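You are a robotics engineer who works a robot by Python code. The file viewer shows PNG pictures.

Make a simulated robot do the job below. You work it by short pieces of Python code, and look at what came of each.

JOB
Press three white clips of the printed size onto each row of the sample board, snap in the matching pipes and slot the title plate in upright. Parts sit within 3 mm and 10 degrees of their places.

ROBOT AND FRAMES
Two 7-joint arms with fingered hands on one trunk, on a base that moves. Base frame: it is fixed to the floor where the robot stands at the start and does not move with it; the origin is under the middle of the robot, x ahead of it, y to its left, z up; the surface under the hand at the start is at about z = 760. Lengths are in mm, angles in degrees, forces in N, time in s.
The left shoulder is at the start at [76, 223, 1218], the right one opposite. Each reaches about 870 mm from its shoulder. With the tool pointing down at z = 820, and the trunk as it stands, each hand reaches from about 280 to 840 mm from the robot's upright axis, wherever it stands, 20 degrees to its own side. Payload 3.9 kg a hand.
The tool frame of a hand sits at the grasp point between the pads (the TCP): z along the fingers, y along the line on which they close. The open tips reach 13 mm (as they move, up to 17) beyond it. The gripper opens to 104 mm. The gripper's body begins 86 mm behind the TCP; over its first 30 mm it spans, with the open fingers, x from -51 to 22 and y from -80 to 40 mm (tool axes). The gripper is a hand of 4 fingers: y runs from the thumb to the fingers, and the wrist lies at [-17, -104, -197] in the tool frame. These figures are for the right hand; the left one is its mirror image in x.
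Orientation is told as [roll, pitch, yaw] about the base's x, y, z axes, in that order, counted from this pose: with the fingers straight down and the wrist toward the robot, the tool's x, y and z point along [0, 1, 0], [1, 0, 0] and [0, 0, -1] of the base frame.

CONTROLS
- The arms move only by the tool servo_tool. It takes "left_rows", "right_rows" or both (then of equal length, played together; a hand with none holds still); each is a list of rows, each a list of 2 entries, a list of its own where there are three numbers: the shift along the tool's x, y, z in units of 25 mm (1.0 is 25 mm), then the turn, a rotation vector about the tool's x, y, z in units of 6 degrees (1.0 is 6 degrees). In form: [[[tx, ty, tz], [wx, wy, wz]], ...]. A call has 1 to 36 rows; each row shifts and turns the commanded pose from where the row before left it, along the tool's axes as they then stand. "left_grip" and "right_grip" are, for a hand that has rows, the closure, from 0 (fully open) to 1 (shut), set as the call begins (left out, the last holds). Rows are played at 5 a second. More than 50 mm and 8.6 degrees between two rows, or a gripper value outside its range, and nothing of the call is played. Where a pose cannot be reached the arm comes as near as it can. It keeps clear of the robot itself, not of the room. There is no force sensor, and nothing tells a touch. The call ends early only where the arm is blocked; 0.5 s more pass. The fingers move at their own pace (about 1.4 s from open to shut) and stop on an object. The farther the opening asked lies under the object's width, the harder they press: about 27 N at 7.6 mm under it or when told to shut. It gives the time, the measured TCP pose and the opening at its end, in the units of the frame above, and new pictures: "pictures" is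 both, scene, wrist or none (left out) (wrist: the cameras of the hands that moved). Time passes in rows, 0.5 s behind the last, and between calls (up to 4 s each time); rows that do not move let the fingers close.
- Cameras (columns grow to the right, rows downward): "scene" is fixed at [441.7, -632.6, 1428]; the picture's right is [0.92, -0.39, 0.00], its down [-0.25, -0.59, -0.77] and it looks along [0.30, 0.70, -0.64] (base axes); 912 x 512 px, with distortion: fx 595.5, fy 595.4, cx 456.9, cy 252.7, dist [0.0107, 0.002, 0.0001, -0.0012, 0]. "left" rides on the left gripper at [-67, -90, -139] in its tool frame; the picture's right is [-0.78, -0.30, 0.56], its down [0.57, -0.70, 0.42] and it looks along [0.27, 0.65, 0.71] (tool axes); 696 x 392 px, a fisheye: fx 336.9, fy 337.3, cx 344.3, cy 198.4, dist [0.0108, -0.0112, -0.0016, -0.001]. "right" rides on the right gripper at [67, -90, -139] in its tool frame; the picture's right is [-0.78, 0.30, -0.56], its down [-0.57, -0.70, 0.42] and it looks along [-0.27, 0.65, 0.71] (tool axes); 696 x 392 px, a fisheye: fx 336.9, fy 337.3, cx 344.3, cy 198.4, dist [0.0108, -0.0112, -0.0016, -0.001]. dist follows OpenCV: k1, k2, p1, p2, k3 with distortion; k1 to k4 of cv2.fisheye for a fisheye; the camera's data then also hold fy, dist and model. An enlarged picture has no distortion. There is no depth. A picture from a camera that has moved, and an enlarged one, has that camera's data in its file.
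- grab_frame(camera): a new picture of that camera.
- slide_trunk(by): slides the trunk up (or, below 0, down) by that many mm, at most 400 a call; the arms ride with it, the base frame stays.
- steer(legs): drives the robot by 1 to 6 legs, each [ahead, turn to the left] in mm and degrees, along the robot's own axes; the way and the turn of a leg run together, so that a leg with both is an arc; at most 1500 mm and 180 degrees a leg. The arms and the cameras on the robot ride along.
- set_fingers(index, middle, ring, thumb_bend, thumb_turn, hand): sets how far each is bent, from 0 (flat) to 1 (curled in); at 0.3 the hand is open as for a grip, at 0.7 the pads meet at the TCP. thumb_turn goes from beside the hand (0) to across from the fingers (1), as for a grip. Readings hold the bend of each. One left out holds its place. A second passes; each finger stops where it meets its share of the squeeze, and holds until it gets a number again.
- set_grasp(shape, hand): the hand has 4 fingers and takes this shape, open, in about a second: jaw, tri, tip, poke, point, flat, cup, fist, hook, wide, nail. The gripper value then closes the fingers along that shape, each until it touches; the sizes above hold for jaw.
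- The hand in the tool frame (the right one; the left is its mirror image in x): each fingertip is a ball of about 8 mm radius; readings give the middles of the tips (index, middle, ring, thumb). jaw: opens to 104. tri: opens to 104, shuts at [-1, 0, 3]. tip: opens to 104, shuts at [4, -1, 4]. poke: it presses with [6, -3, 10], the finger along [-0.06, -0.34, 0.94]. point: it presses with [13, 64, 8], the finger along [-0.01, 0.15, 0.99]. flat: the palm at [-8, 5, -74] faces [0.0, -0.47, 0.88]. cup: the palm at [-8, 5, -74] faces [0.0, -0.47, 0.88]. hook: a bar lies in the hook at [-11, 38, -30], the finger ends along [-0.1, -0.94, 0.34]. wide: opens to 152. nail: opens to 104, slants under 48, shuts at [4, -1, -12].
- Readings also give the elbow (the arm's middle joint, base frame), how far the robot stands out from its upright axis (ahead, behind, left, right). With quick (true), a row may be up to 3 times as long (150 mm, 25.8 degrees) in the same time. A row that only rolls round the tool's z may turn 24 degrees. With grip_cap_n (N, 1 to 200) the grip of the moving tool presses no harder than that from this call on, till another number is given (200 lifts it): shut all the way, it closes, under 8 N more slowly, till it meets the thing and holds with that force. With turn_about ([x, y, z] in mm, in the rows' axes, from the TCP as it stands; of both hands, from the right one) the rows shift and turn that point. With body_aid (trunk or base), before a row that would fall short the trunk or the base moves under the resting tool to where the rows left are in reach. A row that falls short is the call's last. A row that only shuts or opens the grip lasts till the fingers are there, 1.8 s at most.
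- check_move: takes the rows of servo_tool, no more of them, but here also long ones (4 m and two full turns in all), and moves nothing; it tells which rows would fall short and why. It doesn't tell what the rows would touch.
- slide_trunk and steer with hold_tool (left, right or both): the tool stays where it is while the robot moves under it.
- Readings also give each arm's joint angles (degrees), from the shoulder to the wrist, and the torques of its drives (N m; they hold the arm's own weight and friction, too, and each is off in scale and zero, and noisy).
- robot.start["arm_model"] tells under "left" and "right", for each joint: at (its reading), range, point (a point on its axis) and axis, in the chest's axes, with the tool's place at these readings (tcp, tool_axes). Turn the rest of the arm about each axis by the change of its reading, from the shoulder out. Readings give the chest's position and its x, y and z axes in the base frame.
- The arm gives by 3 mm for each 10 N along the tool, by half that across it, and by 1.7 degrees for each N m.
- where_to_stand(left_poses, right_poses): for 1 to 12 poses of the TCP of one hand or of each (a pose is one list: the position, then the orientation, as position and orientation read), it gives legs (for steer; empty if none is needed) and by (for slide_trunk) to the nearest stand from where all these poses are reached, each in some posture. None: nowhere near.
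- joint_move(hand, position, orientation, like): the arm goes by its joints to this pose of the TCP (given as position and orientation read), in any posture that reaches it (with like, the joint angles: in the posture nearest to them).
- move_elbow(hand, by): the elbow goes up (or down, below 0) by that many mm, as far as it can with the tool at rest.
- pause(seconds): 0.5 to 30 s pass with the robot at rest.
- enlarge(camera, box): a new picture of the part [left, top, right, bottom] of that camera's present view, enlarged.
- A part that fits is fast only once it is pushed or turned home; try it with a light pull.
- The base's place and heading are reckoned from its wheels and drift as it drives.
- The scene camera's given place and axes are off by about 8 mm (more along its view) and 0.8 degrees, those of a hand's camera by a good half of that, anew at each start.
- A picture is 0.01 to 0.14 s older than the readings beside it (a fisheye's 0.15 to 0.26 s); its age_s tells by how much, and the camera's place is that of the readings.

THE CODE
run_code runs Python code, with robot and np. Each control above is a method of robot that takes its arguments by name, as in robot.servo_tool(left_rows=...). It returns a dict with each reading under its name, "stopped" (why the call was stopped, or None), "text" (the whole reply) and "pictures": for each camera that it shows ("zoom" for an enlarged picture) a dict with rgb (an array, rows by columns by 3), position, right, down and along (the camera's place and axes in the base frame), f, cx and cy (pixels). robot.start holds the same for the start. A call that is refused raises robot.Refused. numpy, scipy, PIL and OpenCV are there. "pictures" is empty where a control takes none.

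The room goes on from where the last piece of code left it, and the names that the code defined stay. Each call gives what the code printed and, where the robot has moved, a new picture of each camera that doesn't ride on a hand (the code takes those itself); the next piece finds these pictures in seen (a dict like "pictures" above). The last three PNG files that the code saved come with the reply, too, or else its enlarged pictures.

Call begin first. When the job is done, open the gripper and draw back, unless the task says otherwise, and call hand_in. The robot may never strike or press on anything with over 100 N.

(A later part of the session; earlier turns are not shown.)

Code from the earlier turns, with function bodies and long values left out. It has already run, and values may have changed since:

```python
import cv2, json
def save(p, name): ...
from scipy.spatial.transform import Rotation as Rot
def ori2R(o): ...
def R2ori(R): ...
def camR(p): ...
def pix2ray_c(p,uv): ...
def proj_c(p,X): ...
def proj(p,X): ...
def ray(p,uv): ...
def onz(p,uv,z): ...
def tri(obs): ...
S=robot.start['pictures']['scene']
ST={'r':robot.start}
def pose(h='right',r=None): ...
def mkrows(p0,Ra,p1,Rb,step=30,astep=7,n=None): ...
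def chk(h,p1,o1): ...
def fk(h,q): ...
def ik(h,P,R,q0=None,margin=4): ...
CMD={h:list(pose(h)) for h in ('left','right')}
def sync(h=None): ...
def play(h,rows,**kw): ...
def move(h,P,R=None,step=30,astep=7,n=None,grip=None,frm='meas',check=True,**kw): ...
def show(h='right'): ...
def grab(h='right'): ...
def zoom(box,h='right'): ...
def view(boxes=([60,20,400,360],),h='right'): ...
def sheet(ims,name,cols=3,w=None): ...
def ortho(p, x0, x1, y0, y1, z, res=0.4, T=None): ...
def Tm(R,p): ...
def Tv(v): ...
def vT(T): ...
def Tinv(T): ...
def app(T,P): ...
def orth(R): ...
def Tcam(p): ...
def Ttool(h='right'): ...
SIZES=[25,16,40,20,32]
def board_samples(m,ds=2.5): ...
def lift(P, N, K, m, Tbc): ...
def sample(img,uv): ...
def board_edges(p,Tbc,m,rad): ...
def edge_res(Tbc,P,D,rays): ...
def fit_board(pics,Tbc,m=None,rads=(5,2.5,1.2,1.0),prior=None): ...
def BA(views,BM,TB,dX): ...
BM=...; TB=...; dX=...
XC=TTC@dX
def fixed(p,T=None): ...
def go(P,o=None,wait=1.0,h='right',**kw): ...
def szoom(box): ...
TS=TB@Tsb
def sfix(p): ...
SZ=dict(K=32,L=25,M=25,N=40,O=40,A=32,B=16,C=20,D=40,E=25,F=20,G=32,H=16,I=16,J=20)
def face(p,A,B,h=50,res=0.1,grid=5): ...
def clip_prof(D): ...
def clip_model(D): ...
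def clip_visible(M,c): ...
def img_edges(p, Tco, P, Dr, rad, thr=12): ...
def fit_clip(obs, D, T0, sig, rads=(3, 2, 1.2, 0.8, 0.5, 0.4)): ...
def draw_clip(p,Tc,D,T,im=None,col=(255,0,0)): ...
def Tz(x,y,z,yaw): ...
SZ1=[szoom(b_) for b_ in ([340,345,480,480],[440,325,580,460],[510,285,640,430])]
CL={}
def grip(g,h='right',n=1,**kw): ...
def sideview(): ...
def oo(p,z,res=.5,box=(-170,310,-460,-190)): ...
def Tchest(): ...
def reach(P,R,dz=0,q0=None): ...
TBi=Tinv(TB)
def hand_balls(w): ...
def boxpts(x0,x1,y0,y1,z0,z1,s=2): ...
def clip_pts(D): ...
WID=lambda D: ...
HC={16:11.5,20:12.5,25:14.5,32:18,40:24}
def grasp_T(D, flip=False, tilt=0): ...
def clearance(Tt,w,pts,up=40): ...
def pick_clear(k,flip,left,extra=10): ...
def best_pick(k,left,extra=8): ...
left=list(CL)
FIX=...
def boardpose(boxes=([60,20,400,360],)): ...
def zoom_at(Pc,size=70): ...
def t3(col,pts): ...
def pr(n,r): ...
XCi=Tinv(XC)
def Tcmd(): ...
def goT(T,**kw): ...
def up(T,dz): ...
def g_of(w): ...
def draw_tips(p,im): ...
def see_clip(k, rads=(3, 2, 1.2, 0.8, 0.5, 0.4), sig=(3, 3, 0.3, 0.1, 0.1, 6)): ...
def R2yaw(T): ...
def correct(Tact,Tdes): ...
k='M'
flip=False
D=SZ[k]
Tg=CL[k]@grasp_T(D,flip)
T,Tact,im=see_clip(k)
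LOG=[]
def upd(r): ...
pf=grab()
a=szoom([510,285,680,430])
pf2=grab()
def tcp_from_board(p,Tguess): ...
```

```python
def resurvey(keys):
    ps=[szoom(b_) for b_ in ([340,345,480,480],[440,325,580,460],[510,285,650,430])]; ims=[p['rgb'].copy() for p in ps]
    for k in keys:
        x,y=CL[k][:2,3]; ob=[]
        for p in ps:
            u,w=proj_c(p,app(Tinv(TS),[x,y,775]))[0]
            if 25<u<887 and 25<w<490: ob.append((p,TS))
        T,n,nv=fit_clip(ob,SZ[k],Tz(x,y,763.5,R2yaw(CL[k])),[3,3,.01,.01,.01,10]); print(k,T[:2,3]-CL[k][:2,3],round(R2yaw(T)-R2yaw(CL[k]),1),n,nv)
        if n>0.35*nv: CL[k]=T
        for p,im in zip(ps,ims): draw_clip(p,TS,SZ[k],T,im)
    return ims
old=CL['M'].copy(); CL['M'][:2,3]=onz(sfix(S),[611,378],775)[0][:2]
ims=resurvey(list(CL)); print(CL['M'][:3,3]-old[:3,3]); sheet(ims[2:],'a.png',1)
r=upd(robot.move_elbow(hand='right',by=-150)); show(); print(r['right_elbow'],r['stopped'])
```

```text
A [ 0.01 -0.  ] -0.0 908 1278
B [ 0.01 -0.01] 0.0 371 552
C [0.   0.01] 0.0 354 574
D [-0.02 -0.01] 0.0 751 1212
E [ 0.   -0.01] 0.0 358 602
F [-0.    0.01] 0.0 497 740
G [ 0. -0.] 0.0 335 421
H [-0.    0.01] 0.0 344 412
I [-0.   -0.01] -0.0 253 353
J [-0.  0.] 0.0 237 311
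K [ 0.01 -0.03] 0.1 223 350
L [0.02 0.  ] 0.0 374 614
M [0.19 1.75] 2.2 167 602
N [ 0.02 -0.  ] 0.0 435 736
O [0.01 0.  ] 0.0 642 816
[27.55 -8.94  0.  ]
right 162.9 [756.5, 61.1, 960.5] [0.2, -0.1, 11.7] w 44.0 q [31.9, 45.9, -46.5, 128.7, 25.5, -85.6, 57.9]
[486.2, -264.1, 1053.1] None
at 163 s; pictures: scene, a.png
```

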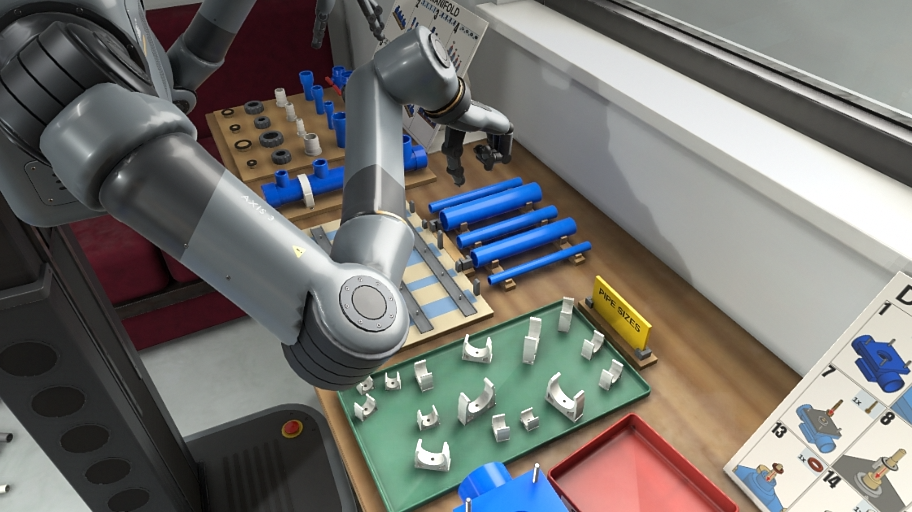

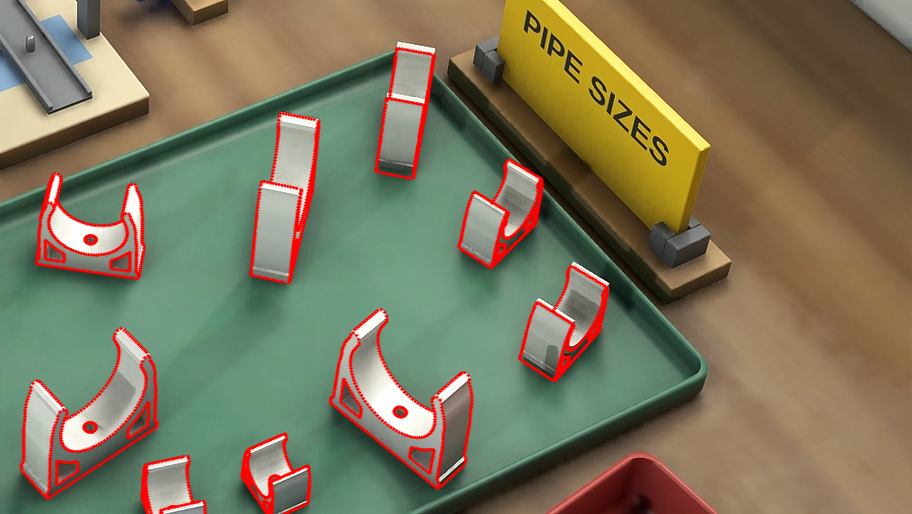

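```python
LEFT=list(CL)
CL['M'][:2,3]+=[0.2,1.75]
resurvey(['M'])
print(app(TBi,CL['M'][:3,3]),[pick_clear('M',False,LEFT,e) for e in (6,8,10,12)])
k='M'; D=25; Tg=CL[k]@grasp_T(D,False)
goT(up(Tg,110),wait=0,step=25); goT(up(Tg,36),step=15)
T,Tact,im=see_clip(k); show(); sheet([im],'a.png',1)
```

```text
M [-0.1   0.07] 2.7 183 602
[ 188.03 -369.2    -8.94] [(np.float64(12.321257307604105), np.float64(1.8318019703823465)), (np.float64(12.321257307604105), np.float64(0.8896559408163878)), (np.float64(12.321257307604105), np.float64(-0.02050804531953343)), (np.float64(12.321257307604105), np.float64(-0.8764124513903719))]
M moved [ 3.02 -0.62  0.37] 1.5 inliers 234 331
right 168.4 [832.0, -232.8, 813.7] [0.1, 0.0, 12.1] w 44.0 q [12.3, 62.5, -30.0, 97.2, 49.5, -42.6, 18.9]
at 168 s; pictures: scene, a.png
```

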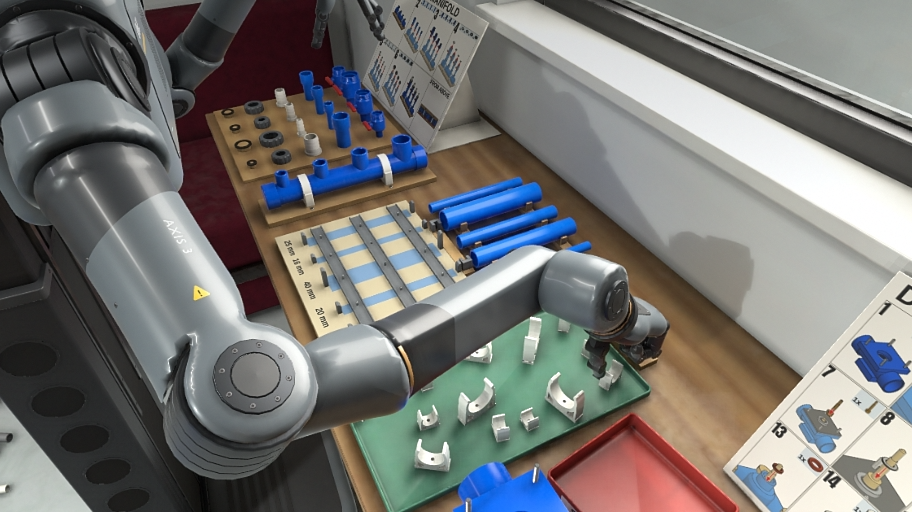

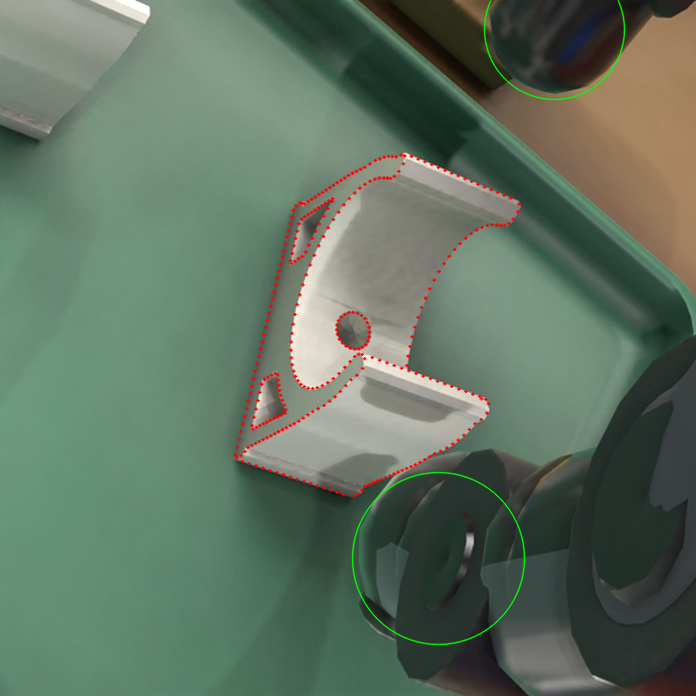

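```python
def grasp_T(D,flip=False,tilt=0,hc=None):
    w=WID(D); xi=8.8+(w-35.5)/2*0.12; ti=np.array([xi,w/2+7.2,4.0]); tt=np.array([0,-w/2-8.5,2.6])
    y=ti-tt; y[2]=0; y/=np.linalg.norm(y); z=np.array([0,0,-1.]); x=np.cross(y,z)
    mid=(ti+tt)/2+y*0.4; Ttc=Tm(np.array([x,y,z]).T,mid)@Tv([0,0,0,0,tilt,0])@Tv([0,0,-(hc or HC[D]),0,0,180 if flip else 0])
    return Tinv(Ttc)
def pick_clear(k,flip,left,extra=10,hc=None):
    pts=np.vstack([FIX]+[app(CL[j],clip_pts(SZ[j])) for j in left if j!=k]); Tt=CL[k]@grasp_T(SZ[k],flip,hc=hc)
    return round(R2ori(Tt[:3,:3])[2],1),round(float(clearance(Tt,WID(SZ[k])+extra,pts)),1)
def err(Tact,Tdes): return np.r_[Tdes[:3,3]-Tact[:3,3],np.degrees(Rot.from_matrix(Tdes[:3,:3]@Tact[:3,:3].T).as_rotvec())]
CL[k]=T
print([(hc,e,pick_clear(k,False,LEFT,e,hc)) for hc in (16,17.5,19) for e in (6,8)])
G=grasp_T(D,False,hc=18.5); Tg=CL[k]@G
goT(correct(Tact,up(Tg,24)),step=10,grip=g_of(WID(D)+7))
T,Tact,im=see_clip(k); CL[k]=T; Tg=T@G; print(err(Tact,up(Tg,24)))
goT(correct(Tact,Tg),step=6)
T,Tact,im2=see_clip(k); print(err(Tact,T@G)); show(); print(ST['r']['right_fingertips']); sheet([im,im2],'a.png',2)
```

```text
[(16, 6, (np.float64(13.8), 0.1)), (16, 8, (np.float64(13.8), -0.6)), (17.5, 6, (np.float64(13.8), 1.2)), (17.5, 8, (np.float64(13.8), 0.7)), (19, 6, (np.float64(13.8), 2.5)), (19, 8, (np.float64(13.8), 2.1))]
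M moved [-0.39  0.85 -0.08] 0.0 inliers 224 331
[-0.69 -1.29 -0.87 -0.17  0.03  0.14]
M moved [-0.86 -1.16  0.07] 0.2 inliers 211 329
[-0.46  0.78 -0.43  0.33  0.21  0.26]
right 172.3 [837.3, -234.0, 786.3] [-0.4, 0.0, 13.7] w 38.9 q [13.8, 59.5, -32.5, 92.0, 49.6, -39.7, 14.9]
[[8.9, 25.6, 3.8], [-11.0, -3.1, -45.0], [-30.0, -7.1, -54.1], [0.6, -28.3, 3.3]]
at 172 s; pictures: scene, a.png
```

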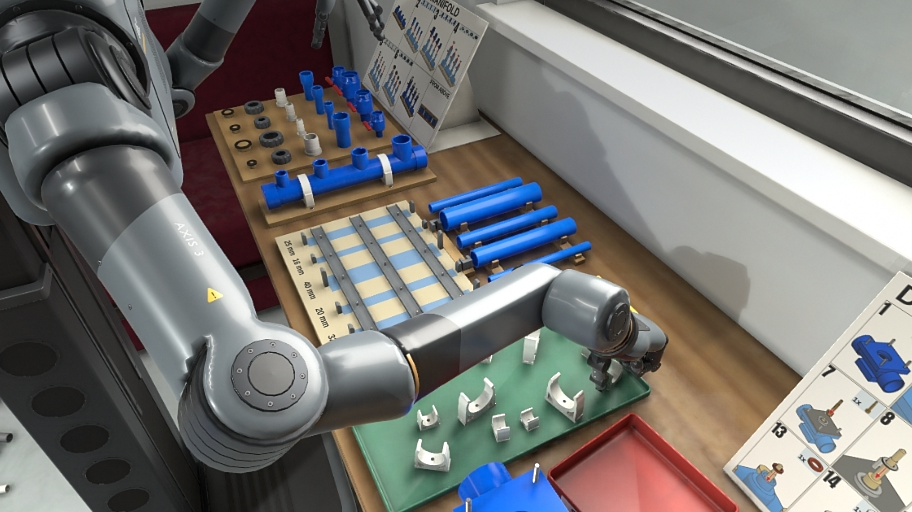

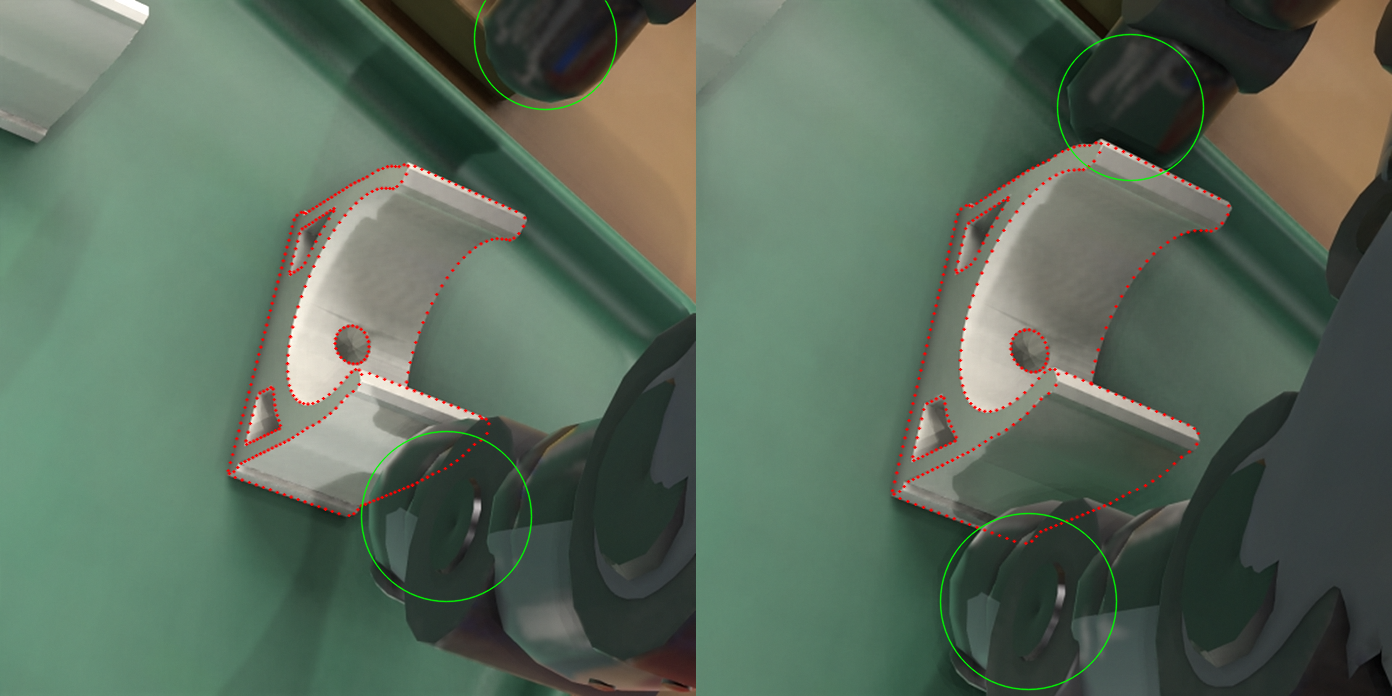

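```python
def in_hand(D,Tt,sig=(2,2,2,6,6,6),rads=(3,2,1.2,.8,.5,.4)):
    # Tt: clip in the tool frame (guess)
    z=zoom_at(app(XCi@Tt,[0,0,.55*D]),60+D*2.6)
    T,n,nv=fit_clip([(z,XC)],D,Tt,sig,rads)
    return T,n,nv,draw_tips(z,draw_clip(z,XC,D,T))
Tt0=Tinv(Tact)@T
grip(1.0,grip_cap_n=15); upd(robot.pause(seconds=.6)); show(); print(ST['r']['right_fingertips'])
Tt1,n,nv,im=in_hand(D,Tt0); print(vT(Tinv(Tt0)@Tt1),n,nv)
goT(up(Tcmd(),50),step=10)
Tt2,n,nv,im2=in_hand(D,Tt1); print(vT(Tinv(Tt0)@Tt2),n,nv); show(); print(ST['r']['right_fingertips'])
sheet([im,im2],'a.png',2)
```

```text
right 174.2 [837.2, -234.0, 786.5] [-0.4, 0.0, 13.7] w 24.1 q [13.8, 59.5, -32.5, 92.0, 49.6, -39.7, 14.9]
[[7.4, 18.9, 4.0], [-11.0, -3.2, -55.9], [-30.3, -4.3, -62.9], [-2.0, -21.8, 3.3]]
[ 0.7  -0.8   0.78 -0.59 -0.35  4.45] 230 332
[ 0.27 -0.78  0.92 -0.76 -0.49  3.1 ] 263 331
right 176.6 [836.6, -235.5, 838.5] [-0.4, 0.0, 13.7] w 24.2 q [13.4, 64.7, -28.9, 98.7, 52.9, -44.3, 16.7]
[[8.3, 19.6, 4.7], [-10.7, -1.8, -57.6], [-29.5, -4.3, -64.5], [-1.1, -22.2, 0.8]]
at 177 s; pictures: scene, a.png
```

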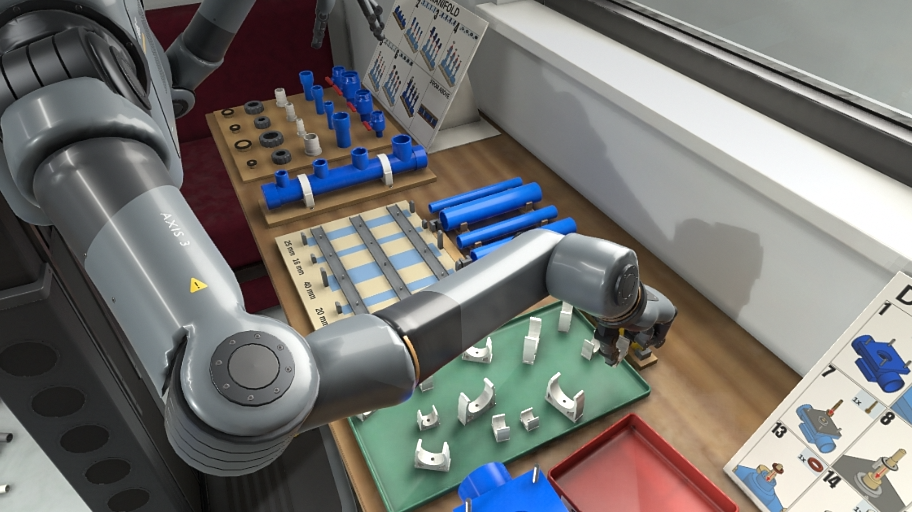

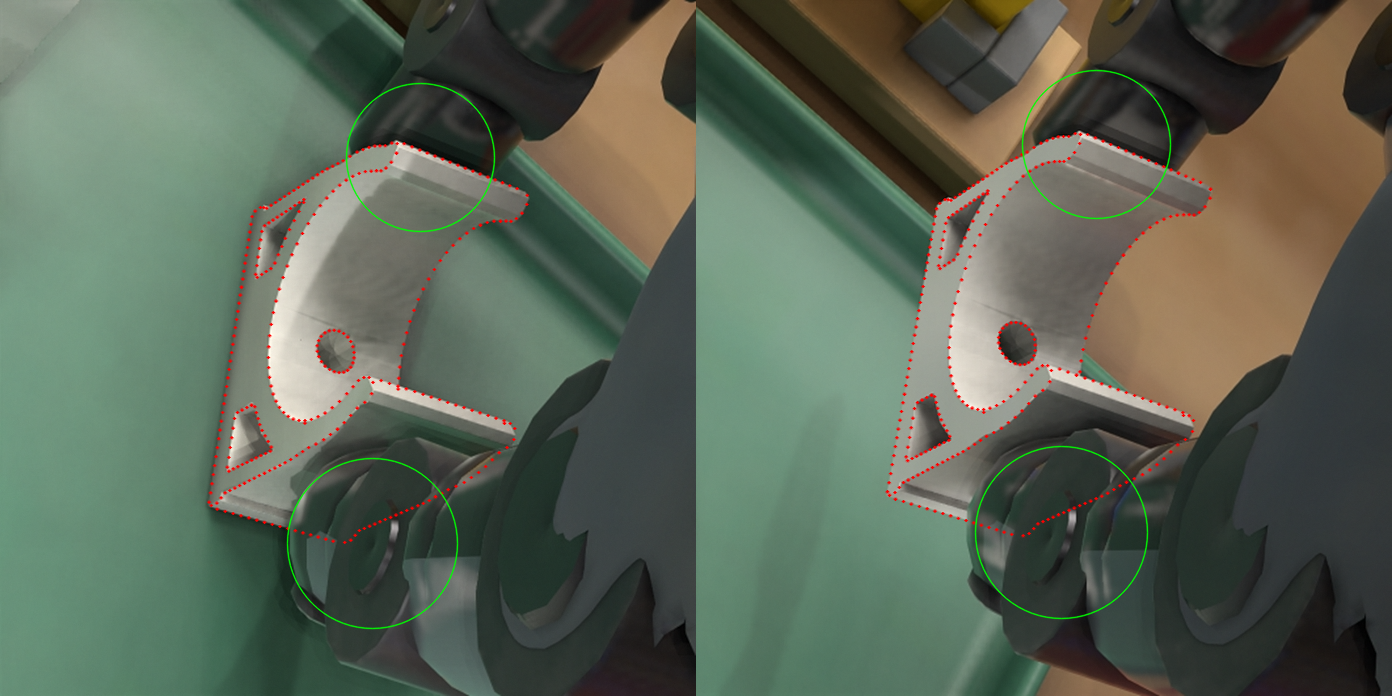

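```python
ROWY={s:BM[i] for i,s in enumerate(SIZES)}; RAILX=[BM[12],BM[13],BM[14]]
STUDH=lambda D: 5.8+(D-16)*3.8/24
HELD={'D':25,'Tt':Tt2}
def boardpose(boxes=([30,60,362,392],[130,20,400,290])):
    ps=[zoom(b_) for b_ in boxes]; Tbc,idx,rays,e=fit_board(ps,TBi@Tcam(ps[0])@dX,rads=(3,1.5,1.0),prior=np.array([.3,.3,.3,2,2,2]))
    return Tbc,len(idx),e,ps
def target(D,j,z,Tt):
    # clip's aim in the board frame, turned so that the hand comes from the right
    for yaw in (0,180):
        Tb=Tz(RAILX[j]+0.1,ROWY[D]-0.1,z,yaw)
        if (Tb@Tinv(Tt))[1,1]>0: return Tb
def measure(j,quiet=False,sig=(1,1,1,3,3,3),rads=(1.5,1.0,.6,.4,.4)):
    D=HELD['D']; Tbc,nb,e,ps=boardpose()
    Tt,n,nv,im=in_hand(D,HELD['Tt'],sig,rads); dv=vT(Tinv(HELD['Tt'])@Tt); HELD['Tt']=Tt
    Tbk=Tbc@XCi@Tt; Tg=target(D,j,0,Tt); v=vT(Tinv(Tg)@Tbk); d=np.r_[Tbk[:3,3]-Tg[:3,3],np.degrees(Rot.from_matrix(Tbk[:3,:3]@Tg[:3,:3].T).as_rotvec())]
    Tact=TB@Tbc@XCi
    if not quiet: print('clip vs stud',d,'| slip',dv,f'| in {n}/{nv} b {nb} {e:.2f} | tool-cmd',Tact[:3,3]-CMD['right'][0])
    HELD.update(d=d,Tact=Tact,im=im,n=n,nv=nv,Tbk=Tbk,ps=ps); return d
def aim(j,z): return TB@target(HELD['D'],j,z,HELD['Tt'])@Tinv(HELD['Tt'])
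j=1
goT(up(Tcmd(),40),wait=0,step=20)
goT(aim(j,100),wait=0,step=25); goT(aim(j,22),step=20); show()
d=measure(j); im=HELD['im']
goT(correct(HELD['Tact'],aim(j,STUDH(25)+3)),step=6); d=measure(j)
sheet([im,HELD['im'],HELD['ps'][0],HELD['ps'][1]],'a.png',2)
```

```text
right 184.7 [609.0, 249.7, 812.9] [0.0, -0.8, 80.7] w 23.7 q [32.4, 29.6, -69.9, 115.5, 37.7, -56.8, 3.5]
clip vs stud [ 0.04  1.22 19.85  0.1  -0.02 -1.95] | slip [-0.41  0.15 -0.29  0.41  0.26 -1.52] | in 261/329 b 320 0.27 | tool-cmd [ 0.25  1.17 -1.83]
clip vs stud [ 0.93 -1.79 11.52  0.11  0.09 -0.13] | slip [-0.01  0.   -0.01  0.    0.04 -0.01] | in 279/329 b 340 0.28 | tool-cmd [ 1.35 -0.58 -0.53]
at 186 s; pictures: scene, a.png
```

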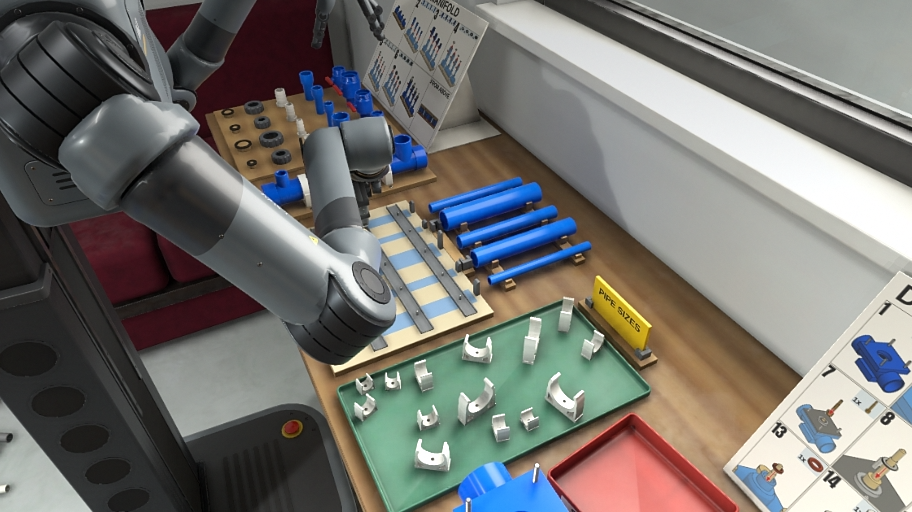

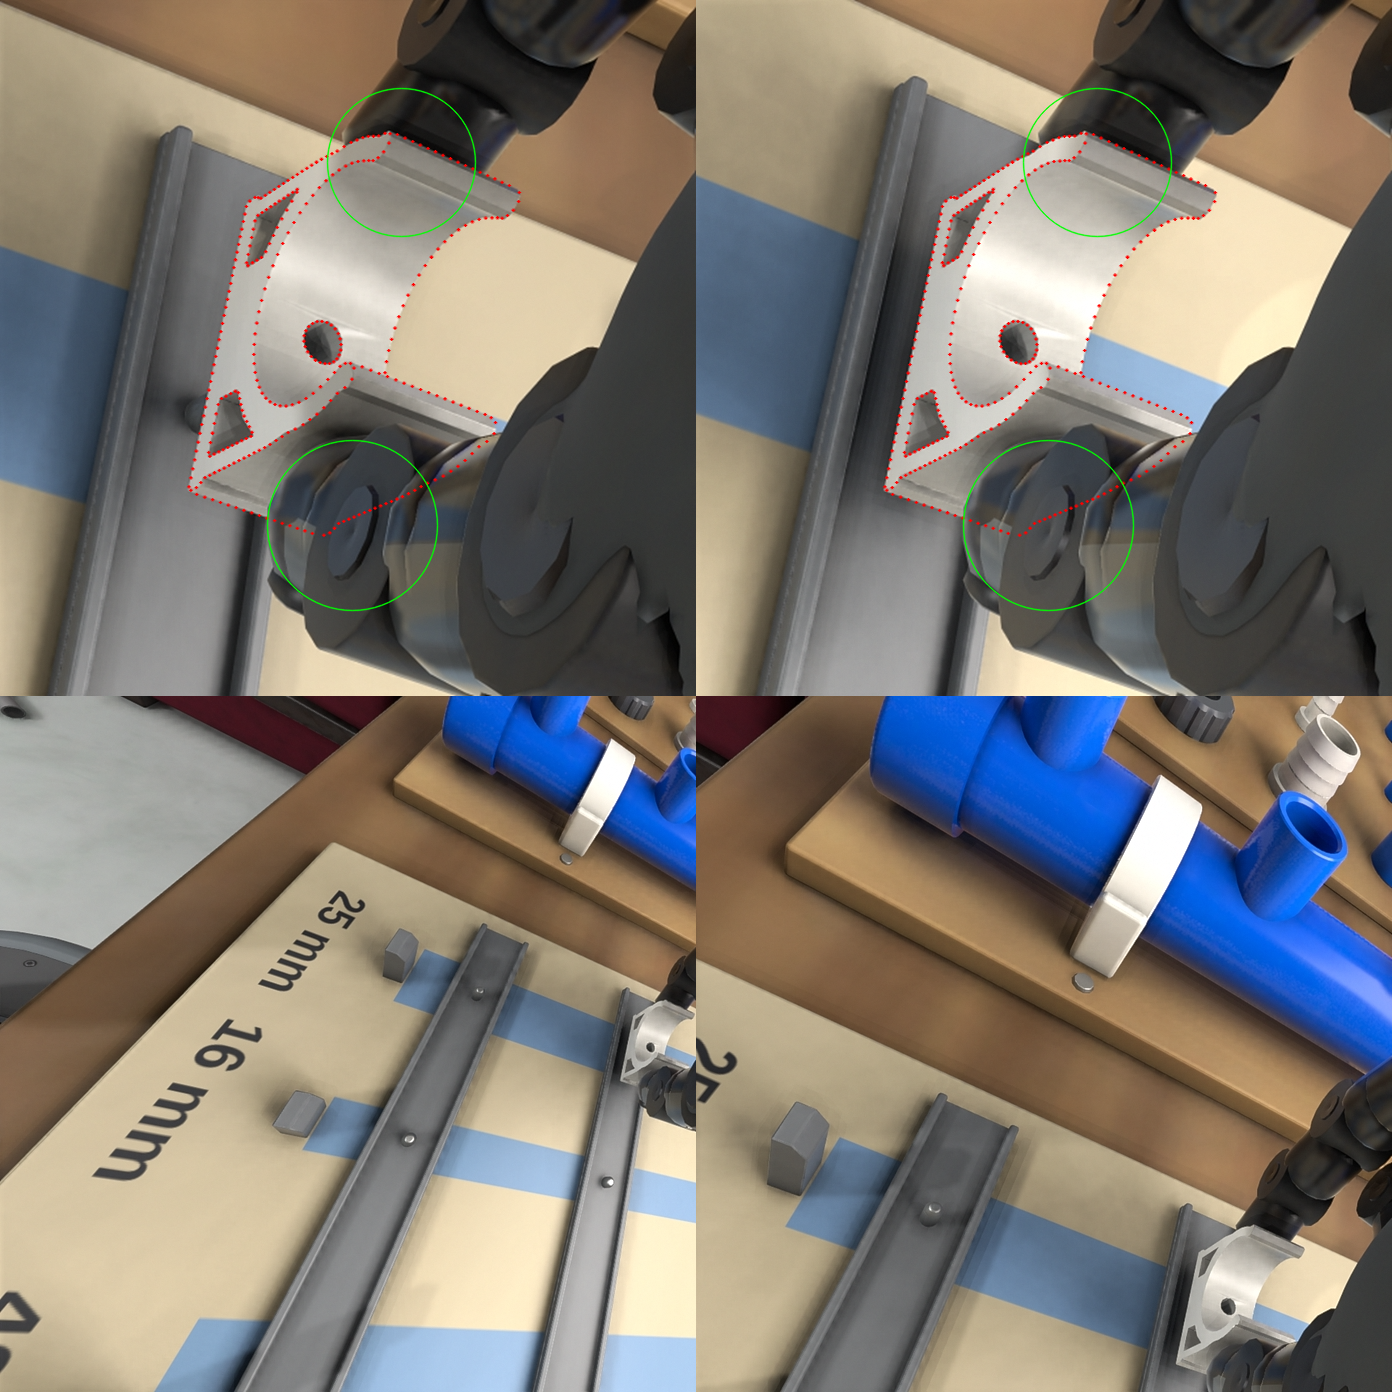

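```python
for it in range(4):
    goT(correct(HELD['Tact'],aim(j,STUDH(25)+2)),step=6,wait=.6); d=measure(j)
    if np.hypot(*d[:2])<0.4: break
sheet([HELD['im']],'a.png',1)
```

```text
clip vs stud [ 0.02 -0.21  8.11  0.09  1.22  0.18] | slip [-0.43  0.    0.03  0.01  1.12 -0.18] | in 267/329 b 325 0.29 | tool-cmd [ 1.87 -0.75 -1.68]
at 188 s; pictures: scene, a.png
```

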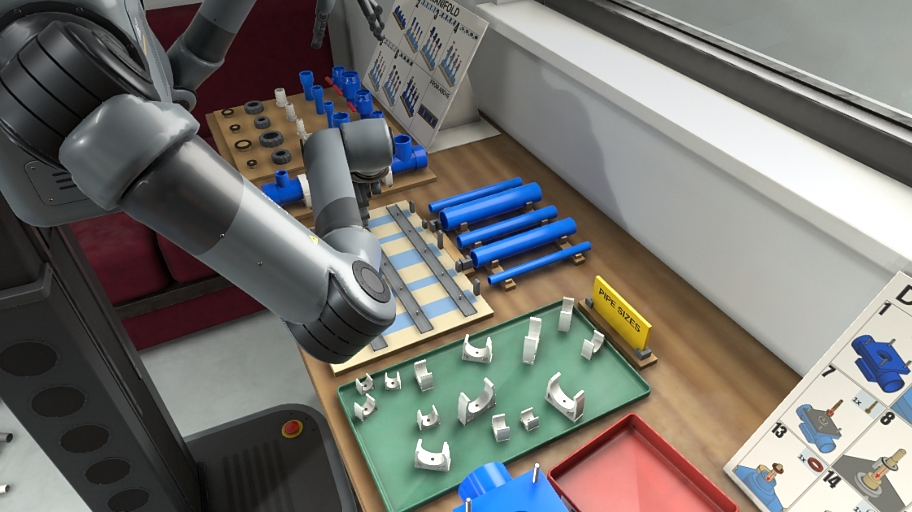

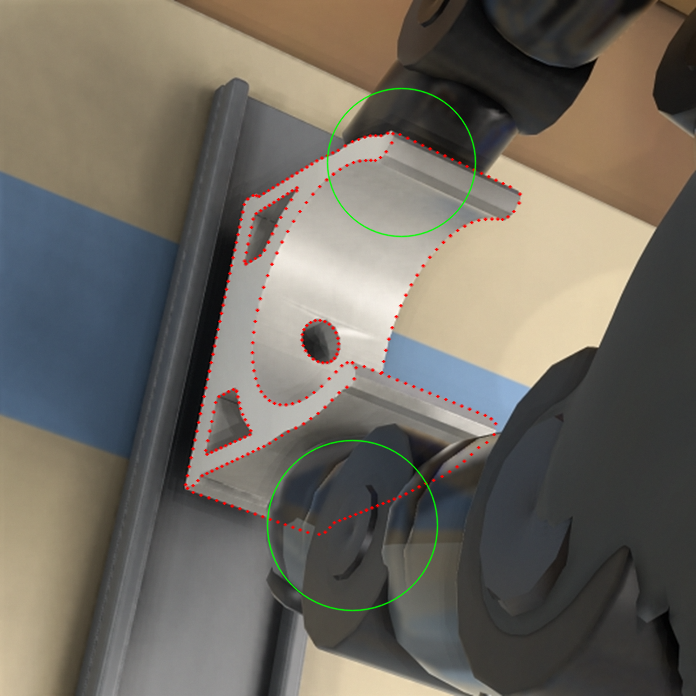

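```python
ims=[]
for dz in (3,3,3,3):
    goT(up(Tcmd(),-dz),step=1.5,wait=.5); d=measure(j); ims.append(HELD['im']); print('   ',ST['r']['right_joint torques'],ST['r']['right_gripper_width'])
    if np.hypot(*d[:2])>1.5: break
sheet(ims,'a.png',2)
```

```text
clip vs stud [-0.07 -0.07  4.61  0.12  1.37  0.1 ] | slip [-0.09 -0.01  0.03  0.02  0.14 -0.09] | in 270/329 b 325 0.28 | tool-cmd [ 1.86 -0.6  -2.22]
    [11.73, -0.72, 5.85, 6.15, -0.8, 0.73, 0.03] 23.7
clip vs stud [-0.03 -0.    2.48 -0.18  0.57  0.13] | slip [ 0.2  -0.26  0.12 -0.24 -0.78  0.03] | in 212/329 b 308 0.30 | tool-cmd [ 1.65 -0.26 -1.46]
    [11.44, -0.83, 5.41, 5.81, -0.75, 0.75, 0.04] 24.1
clip vs stud [-0.22 -0.22  2.31 -0.3  -0.03  0.18] | slip [ 0.15 -0.15  0.31 -0.16 -0.55  0.04] | in 224/329 b 322 0.29 | tool-cmd [ 1.3  -0.38  1.07]
    [10.35, -0.45, 4.2, 4.38, -0.6, 0.53, 0.01] 24.0
clip vs stud [-0.27 -0.31  2.43 -0.33  0.04  0.16] | slip [-0.05 -0.19  0.51 -0.08  0.16 -0.02] | in 209/329 b 308 0.29 | tool-cmd [ 1.26 -0.3   3.69]
    [9.02, 0.25, 2.93, 3.31, -0.36, 0.24, -0.04] 24.0
at 192 s; pictures: scene, a.png
```

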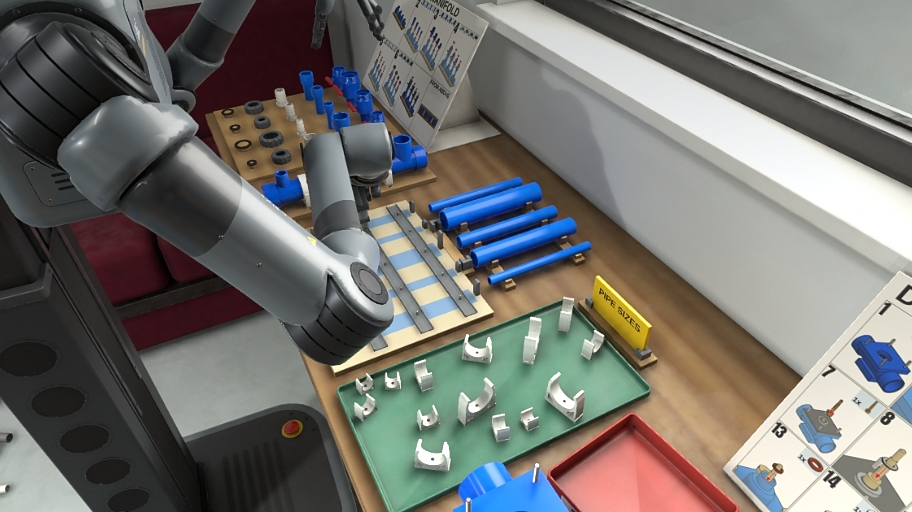

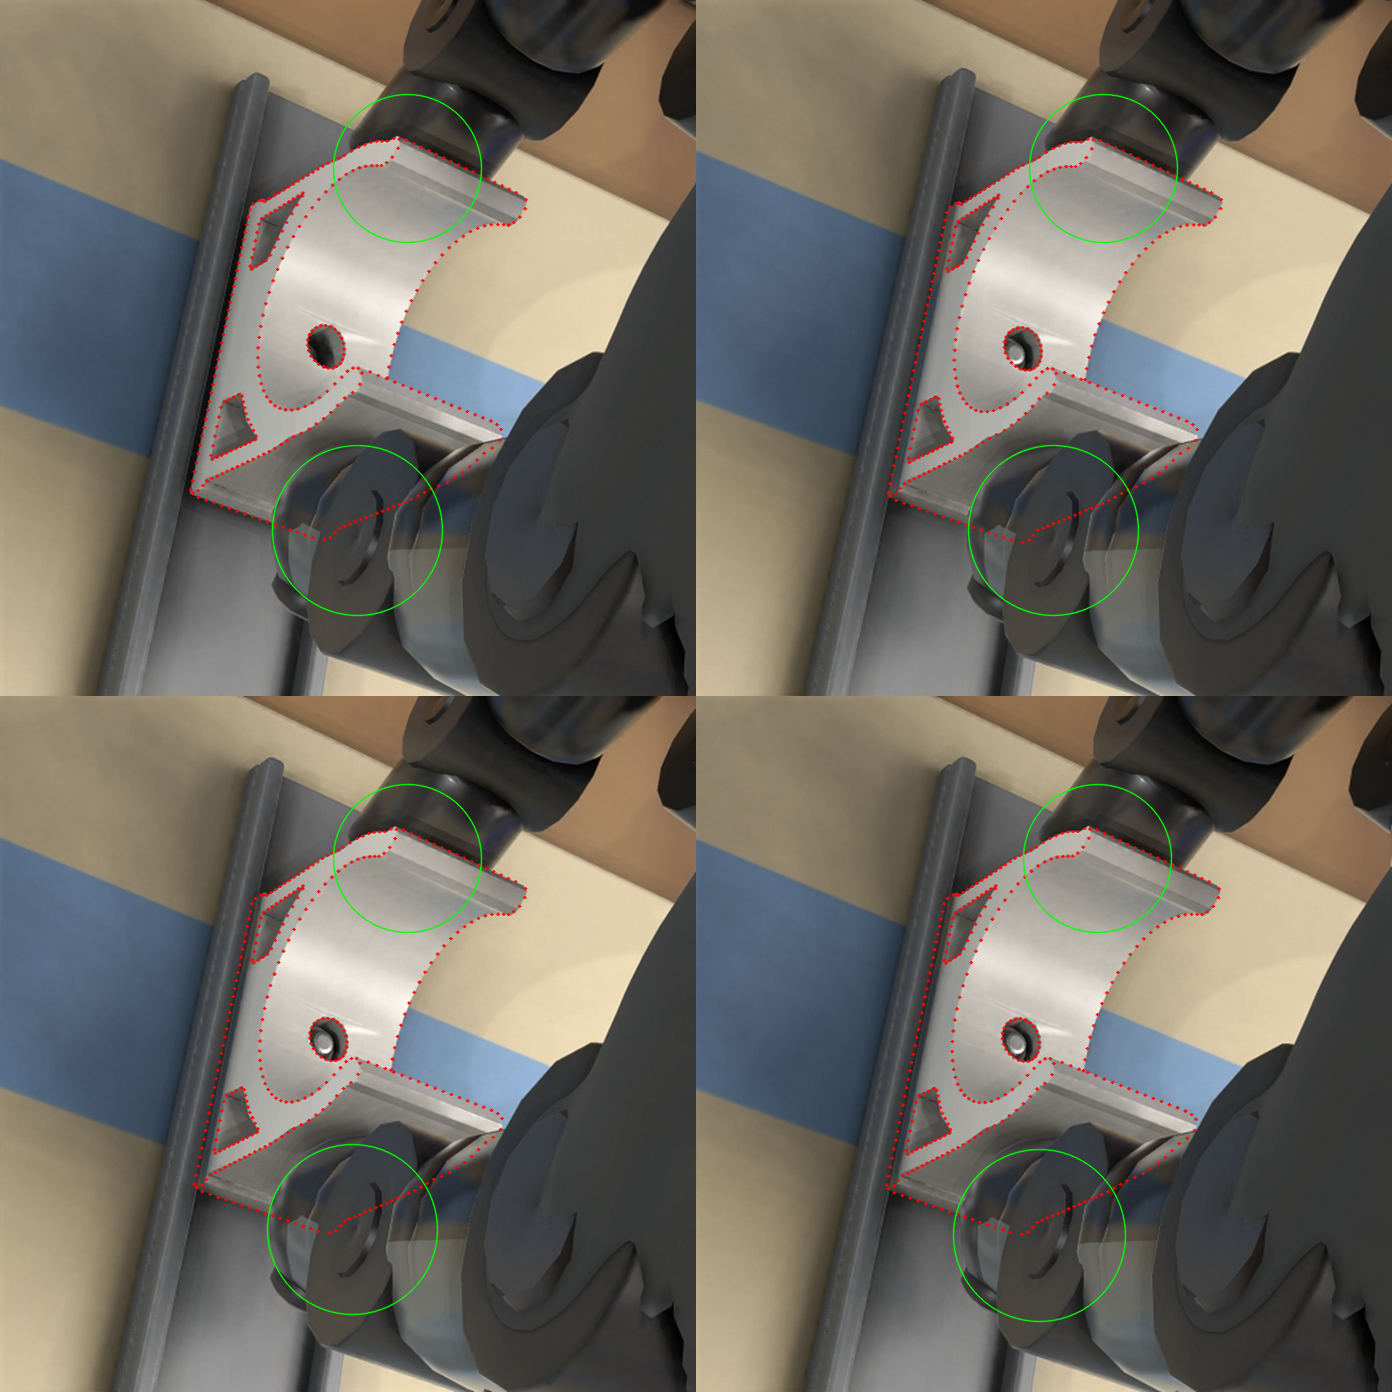

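```python
def jac(q):
    p,_,_=fk('right',q); J=[]
    for i in range(7):
        q2=np.array(q,float); q2[i]+=0.01; J.append((fk('right',q2)[0]-p)/np.radians(0.01)/1000)
    return np.array(J)
def tau(): return np.array(ST['r']['right_joint torques'])
def force(t0):
    J=jac(ST['r']['right_joint angles']); w=np.array([1,1,1,1,2,2,1])
    return Tchest()[:3,:3]@np.linalg.lstsq(J*w[:,None],-(tau()-t0)*w,rcond=None)[0]   # force on the hand
t0=np.array([11.73,-0.72,5.85,6.15,-0.8,0.73,0.03]); print(force(t0))
for dz in (-2.5,):
    goT(up(Tcmd(),dz),step=1.5,wait=.5); d=measure(j); print('   F',force(t0))
ims=[HELD['im']]
for dz in (6,2,1.5,1.5):
    goT(up(Tcmd(),dz),step=2,wait=.5); d=measure(j); F=force(t0); print('   F',F)
    if F[2]<-3 or d[2]>3.3: break
sheet(ims+[HELD['im']],'a.png',2)
```

```text
[-0.23 -2.92 10.14]
clip vs stud [-0.25 -0.28  2.41 -0.33 -0.02  0.22] | slip [ 0.18 -0.3   0.53 -0.07 -0.02  0.12] | in 216/329 b 312 0.28 | tool-cmd [ 1.07 -0.02  5.65]
   F [-0.77 -3.83 13.83]
clip vs stud [-0.36 -0.41  2.61 -0.37  0.01  0.16] | slip [-0.08  0.25 -0.52  0.07 -0.15 -0.07] | in 215/329 b 315 0.28 | tool-cmd [ 1.12 -0.36  0.35]
   F [-0.9  -0.96  4.39]
clip vs stud [-0.31 -0.36  2.54 -0.31 -0.03  0.17] | slip [-0.02  0.32 -0.41  0.09 -0.06  0.02] | in 223/329 b 305 0.31 | tool-cmd [ 1.22 -0.61 -1.31]
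   F [-1.47  0.76  0.08]
clip vs stud [-0.28 -0.33  2.49 -0.31  0.    0.16] | slip [-0.11  0.03 -0.38  0.07 -0.08 -0.02] | in 221/329 b 327 0.28 | tool-cmd [ 1.41 -0.56 -2.5 ]
   F [-2.59  0.04 -2.56]
clip vs stud [-0.26 -0.25  2.4  -0.35  0.02  0.17] | slip [ 0.08 -0.04 -0.48  0.02  0.07  0.04] | in 220/329 b 322 0.27 | tool-cmd [ 1.32 -0.42 -3.6 ]
   F [-1.94 -1.33 -5.39]
at 198 s; pictures: scene, a.png
```

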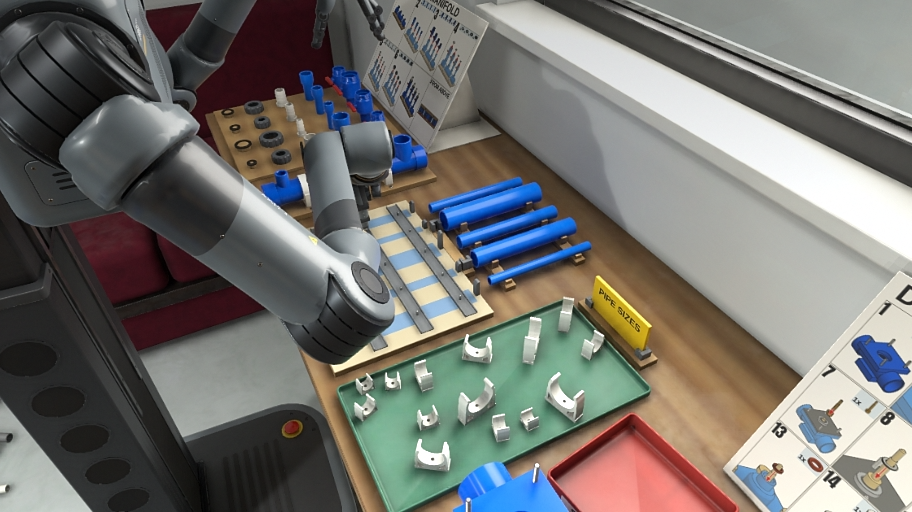

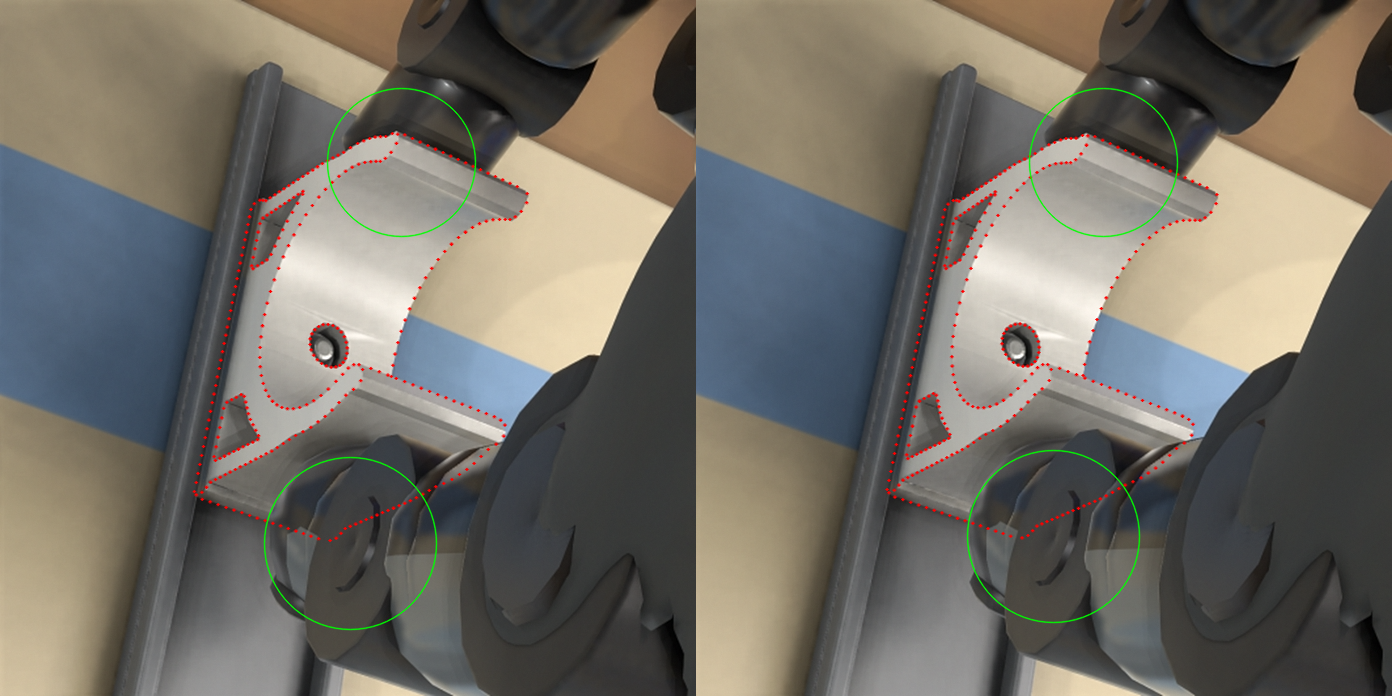

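```python
goT(up(Tcmd(),-4),step=2,wait=0)
grip(g_of(WID(25)+10)); upd(robot.pause(seconds=.3))
goT(up(Tcmd(),45),step=10,wait=.7)
def check_placed(D,j,Tbc=None):
    if Tbc is None: Tbc,nb,e,ps=boardpose()
    T0=Tz(RAILX[j],ROWY[D],2.2,0); z=zoom_at(app(Tinv(Tbc)@T0,[0,0,.55*D]),60+D*2.2)
    T,n,nv=fit_clip([(z,Tbc)],D,T0,(2,2,2,4,4,4),(1.5,1,.6,.4,.4)); print('placed',D,j,vT(Tinv(Tz(RAILX[j],ROWY[D],0,0))@T),n,nv)
    return draw_clip(z,Tbc,D,T0)
sheet([check_placed(25,1)],'a.png',1)
LEFT.remove('M'); DONE={(25,1):'M'}
left=list(LEFT)
def best_pick(k,left):
    D=SZ[k]; best=None
    for hc in np.arange(HC[D],max(HC[D],0.83*D)+.1,1.0):
        for f in (False,True):
            y,c=pick_clear(k,f,left,8,hc)
            if -50<y<155 and (best is None or c>best[1]+0.01) and (best is None or best[1]<3): best=(y,c,f,hc)
    return best
while left:
    sc={k:best_pick(k,left) for k in left}
    good=[k for k in left if sc[k][1]>2]
    k=min(good,key=lambda k:(SZ[k],-sc[k][1])) if good else max(left,key=lambda k:sc[k][1])
    print(k,SZ[k],np.round(sc[k],1)); left.remove(k)
```

```text
Traceback (most recent call last):
  File "code42", line 3, in <module>
    grip(g_of(WID(25)+10)); upd(robot.pause(seconds=.3))
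                                ~~~~~~~~~~~^^^^^^^^^^^^
Refused: 0.3 is not a number from 0.5 to 30
at 200 s; pictures: scene
```

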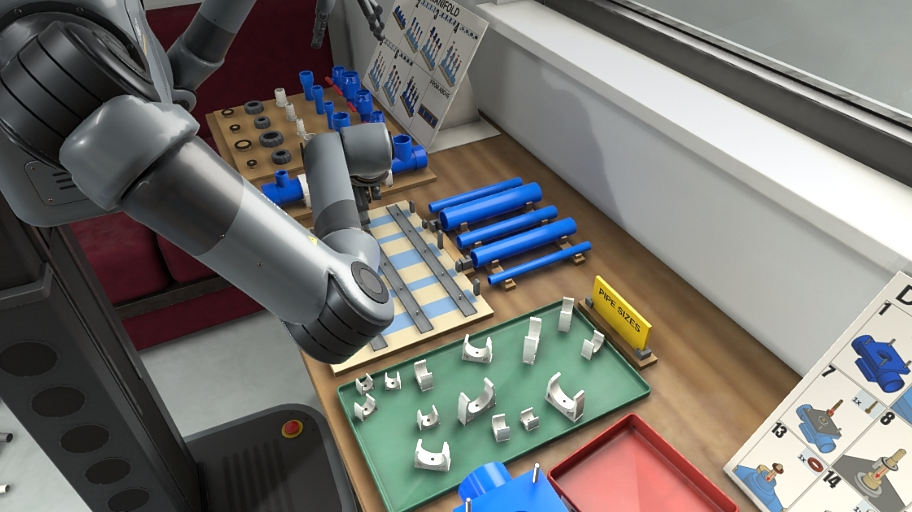

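```python
show()
goT(up(Tcmd(),45),step=10,wait=.7)
def check_placed(D,j,Tbc=None):
    if Tbc is None: Tbc,nb,e,ps=boardpose()
    T0=Tz(RAILX[j],ROWY[D],2.2,0); z=zoom_at(app(Tinv(Tbc)@T0,[0,0,.55*D]),60+D*2.2)
    T,n,nv=fit_clip([(z,Tbc)],D,T0,(2,2,2,4,4,4),(1.5,1,.6,.4,.4)); print('placed',D,j,vT(Tinv(Tz(RAILX[j],ROWY[D],0,0))@T),n,nv)
    return draw_clip(z,Tbc,D,T0)
sheet([check_placed(25,1)],'a.png',1)
LEFT.remove('M'); DONE={(25,1):'M'}
left=list(LEFT)
def best_pick(k,left):
    D=SZ[k]; best=None
    for hc in np.arange(HC[D],max(HC[D],0.83*D)+.1,1.0):
        for f in (False,True):
            y,c=pick_clear(k,f,left,8,hc)
            if -50<y<155 and (best is None or c>best[1]+0.01) and (best is None or best[1]<3): best=(y,c,f,hc)
    return best
while left:
    sc={k:best_pick(k,left) for k in left}
    good=[k for k in left if sc[k][1]>2]
    k=min(good,key=lambda k:(SZ[k],-sc[k][1])) if good else max(left,key=lambda k:sc[k][1])
    print(k,SZ[k],np.round(sc[k],1)); left.remove(k)
```

```text
right 199.7 [610.8, 249.7, 795.2] [-0.1, -0.7, 83.0] w 41.7 q [32.6, 29.2, -71.2, 112.5, 39.5, -54.1, -0.2]
placed 25 1 [ 0.02 -0.25  2.18 -0.36  0.08  0.2 ] 231 333
E 25 [79.7  3.3  0.  19.5]
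L 25 [13.6  2.4  0.  20.5]
G 32 [140.6  13.8   1.   18. ]
A 32 [-42.5   3.7   0.   18. ]
N 40 [43.  20.2  0.  24. ]
D 40 [ 6.3 11.2  0.  24. ]
F 20 [-12.9  40.2   0.   12.5]
C 20 [69.8  7.   0.  12.5]
O 40 [101.6   6.8   1.   24. ]
B 16 [81.5  2.9  0.  11.5]
K 32 [42.8  0.3  0.  25. ]
J 20 [14.2 -0.5  0.  16.5]
I 16 [ 2.4 -2.8  0.  12.5]
H 16 [-29.2   4.2   0.   11.5]
at 202 s; pictures: scene, a.png
```

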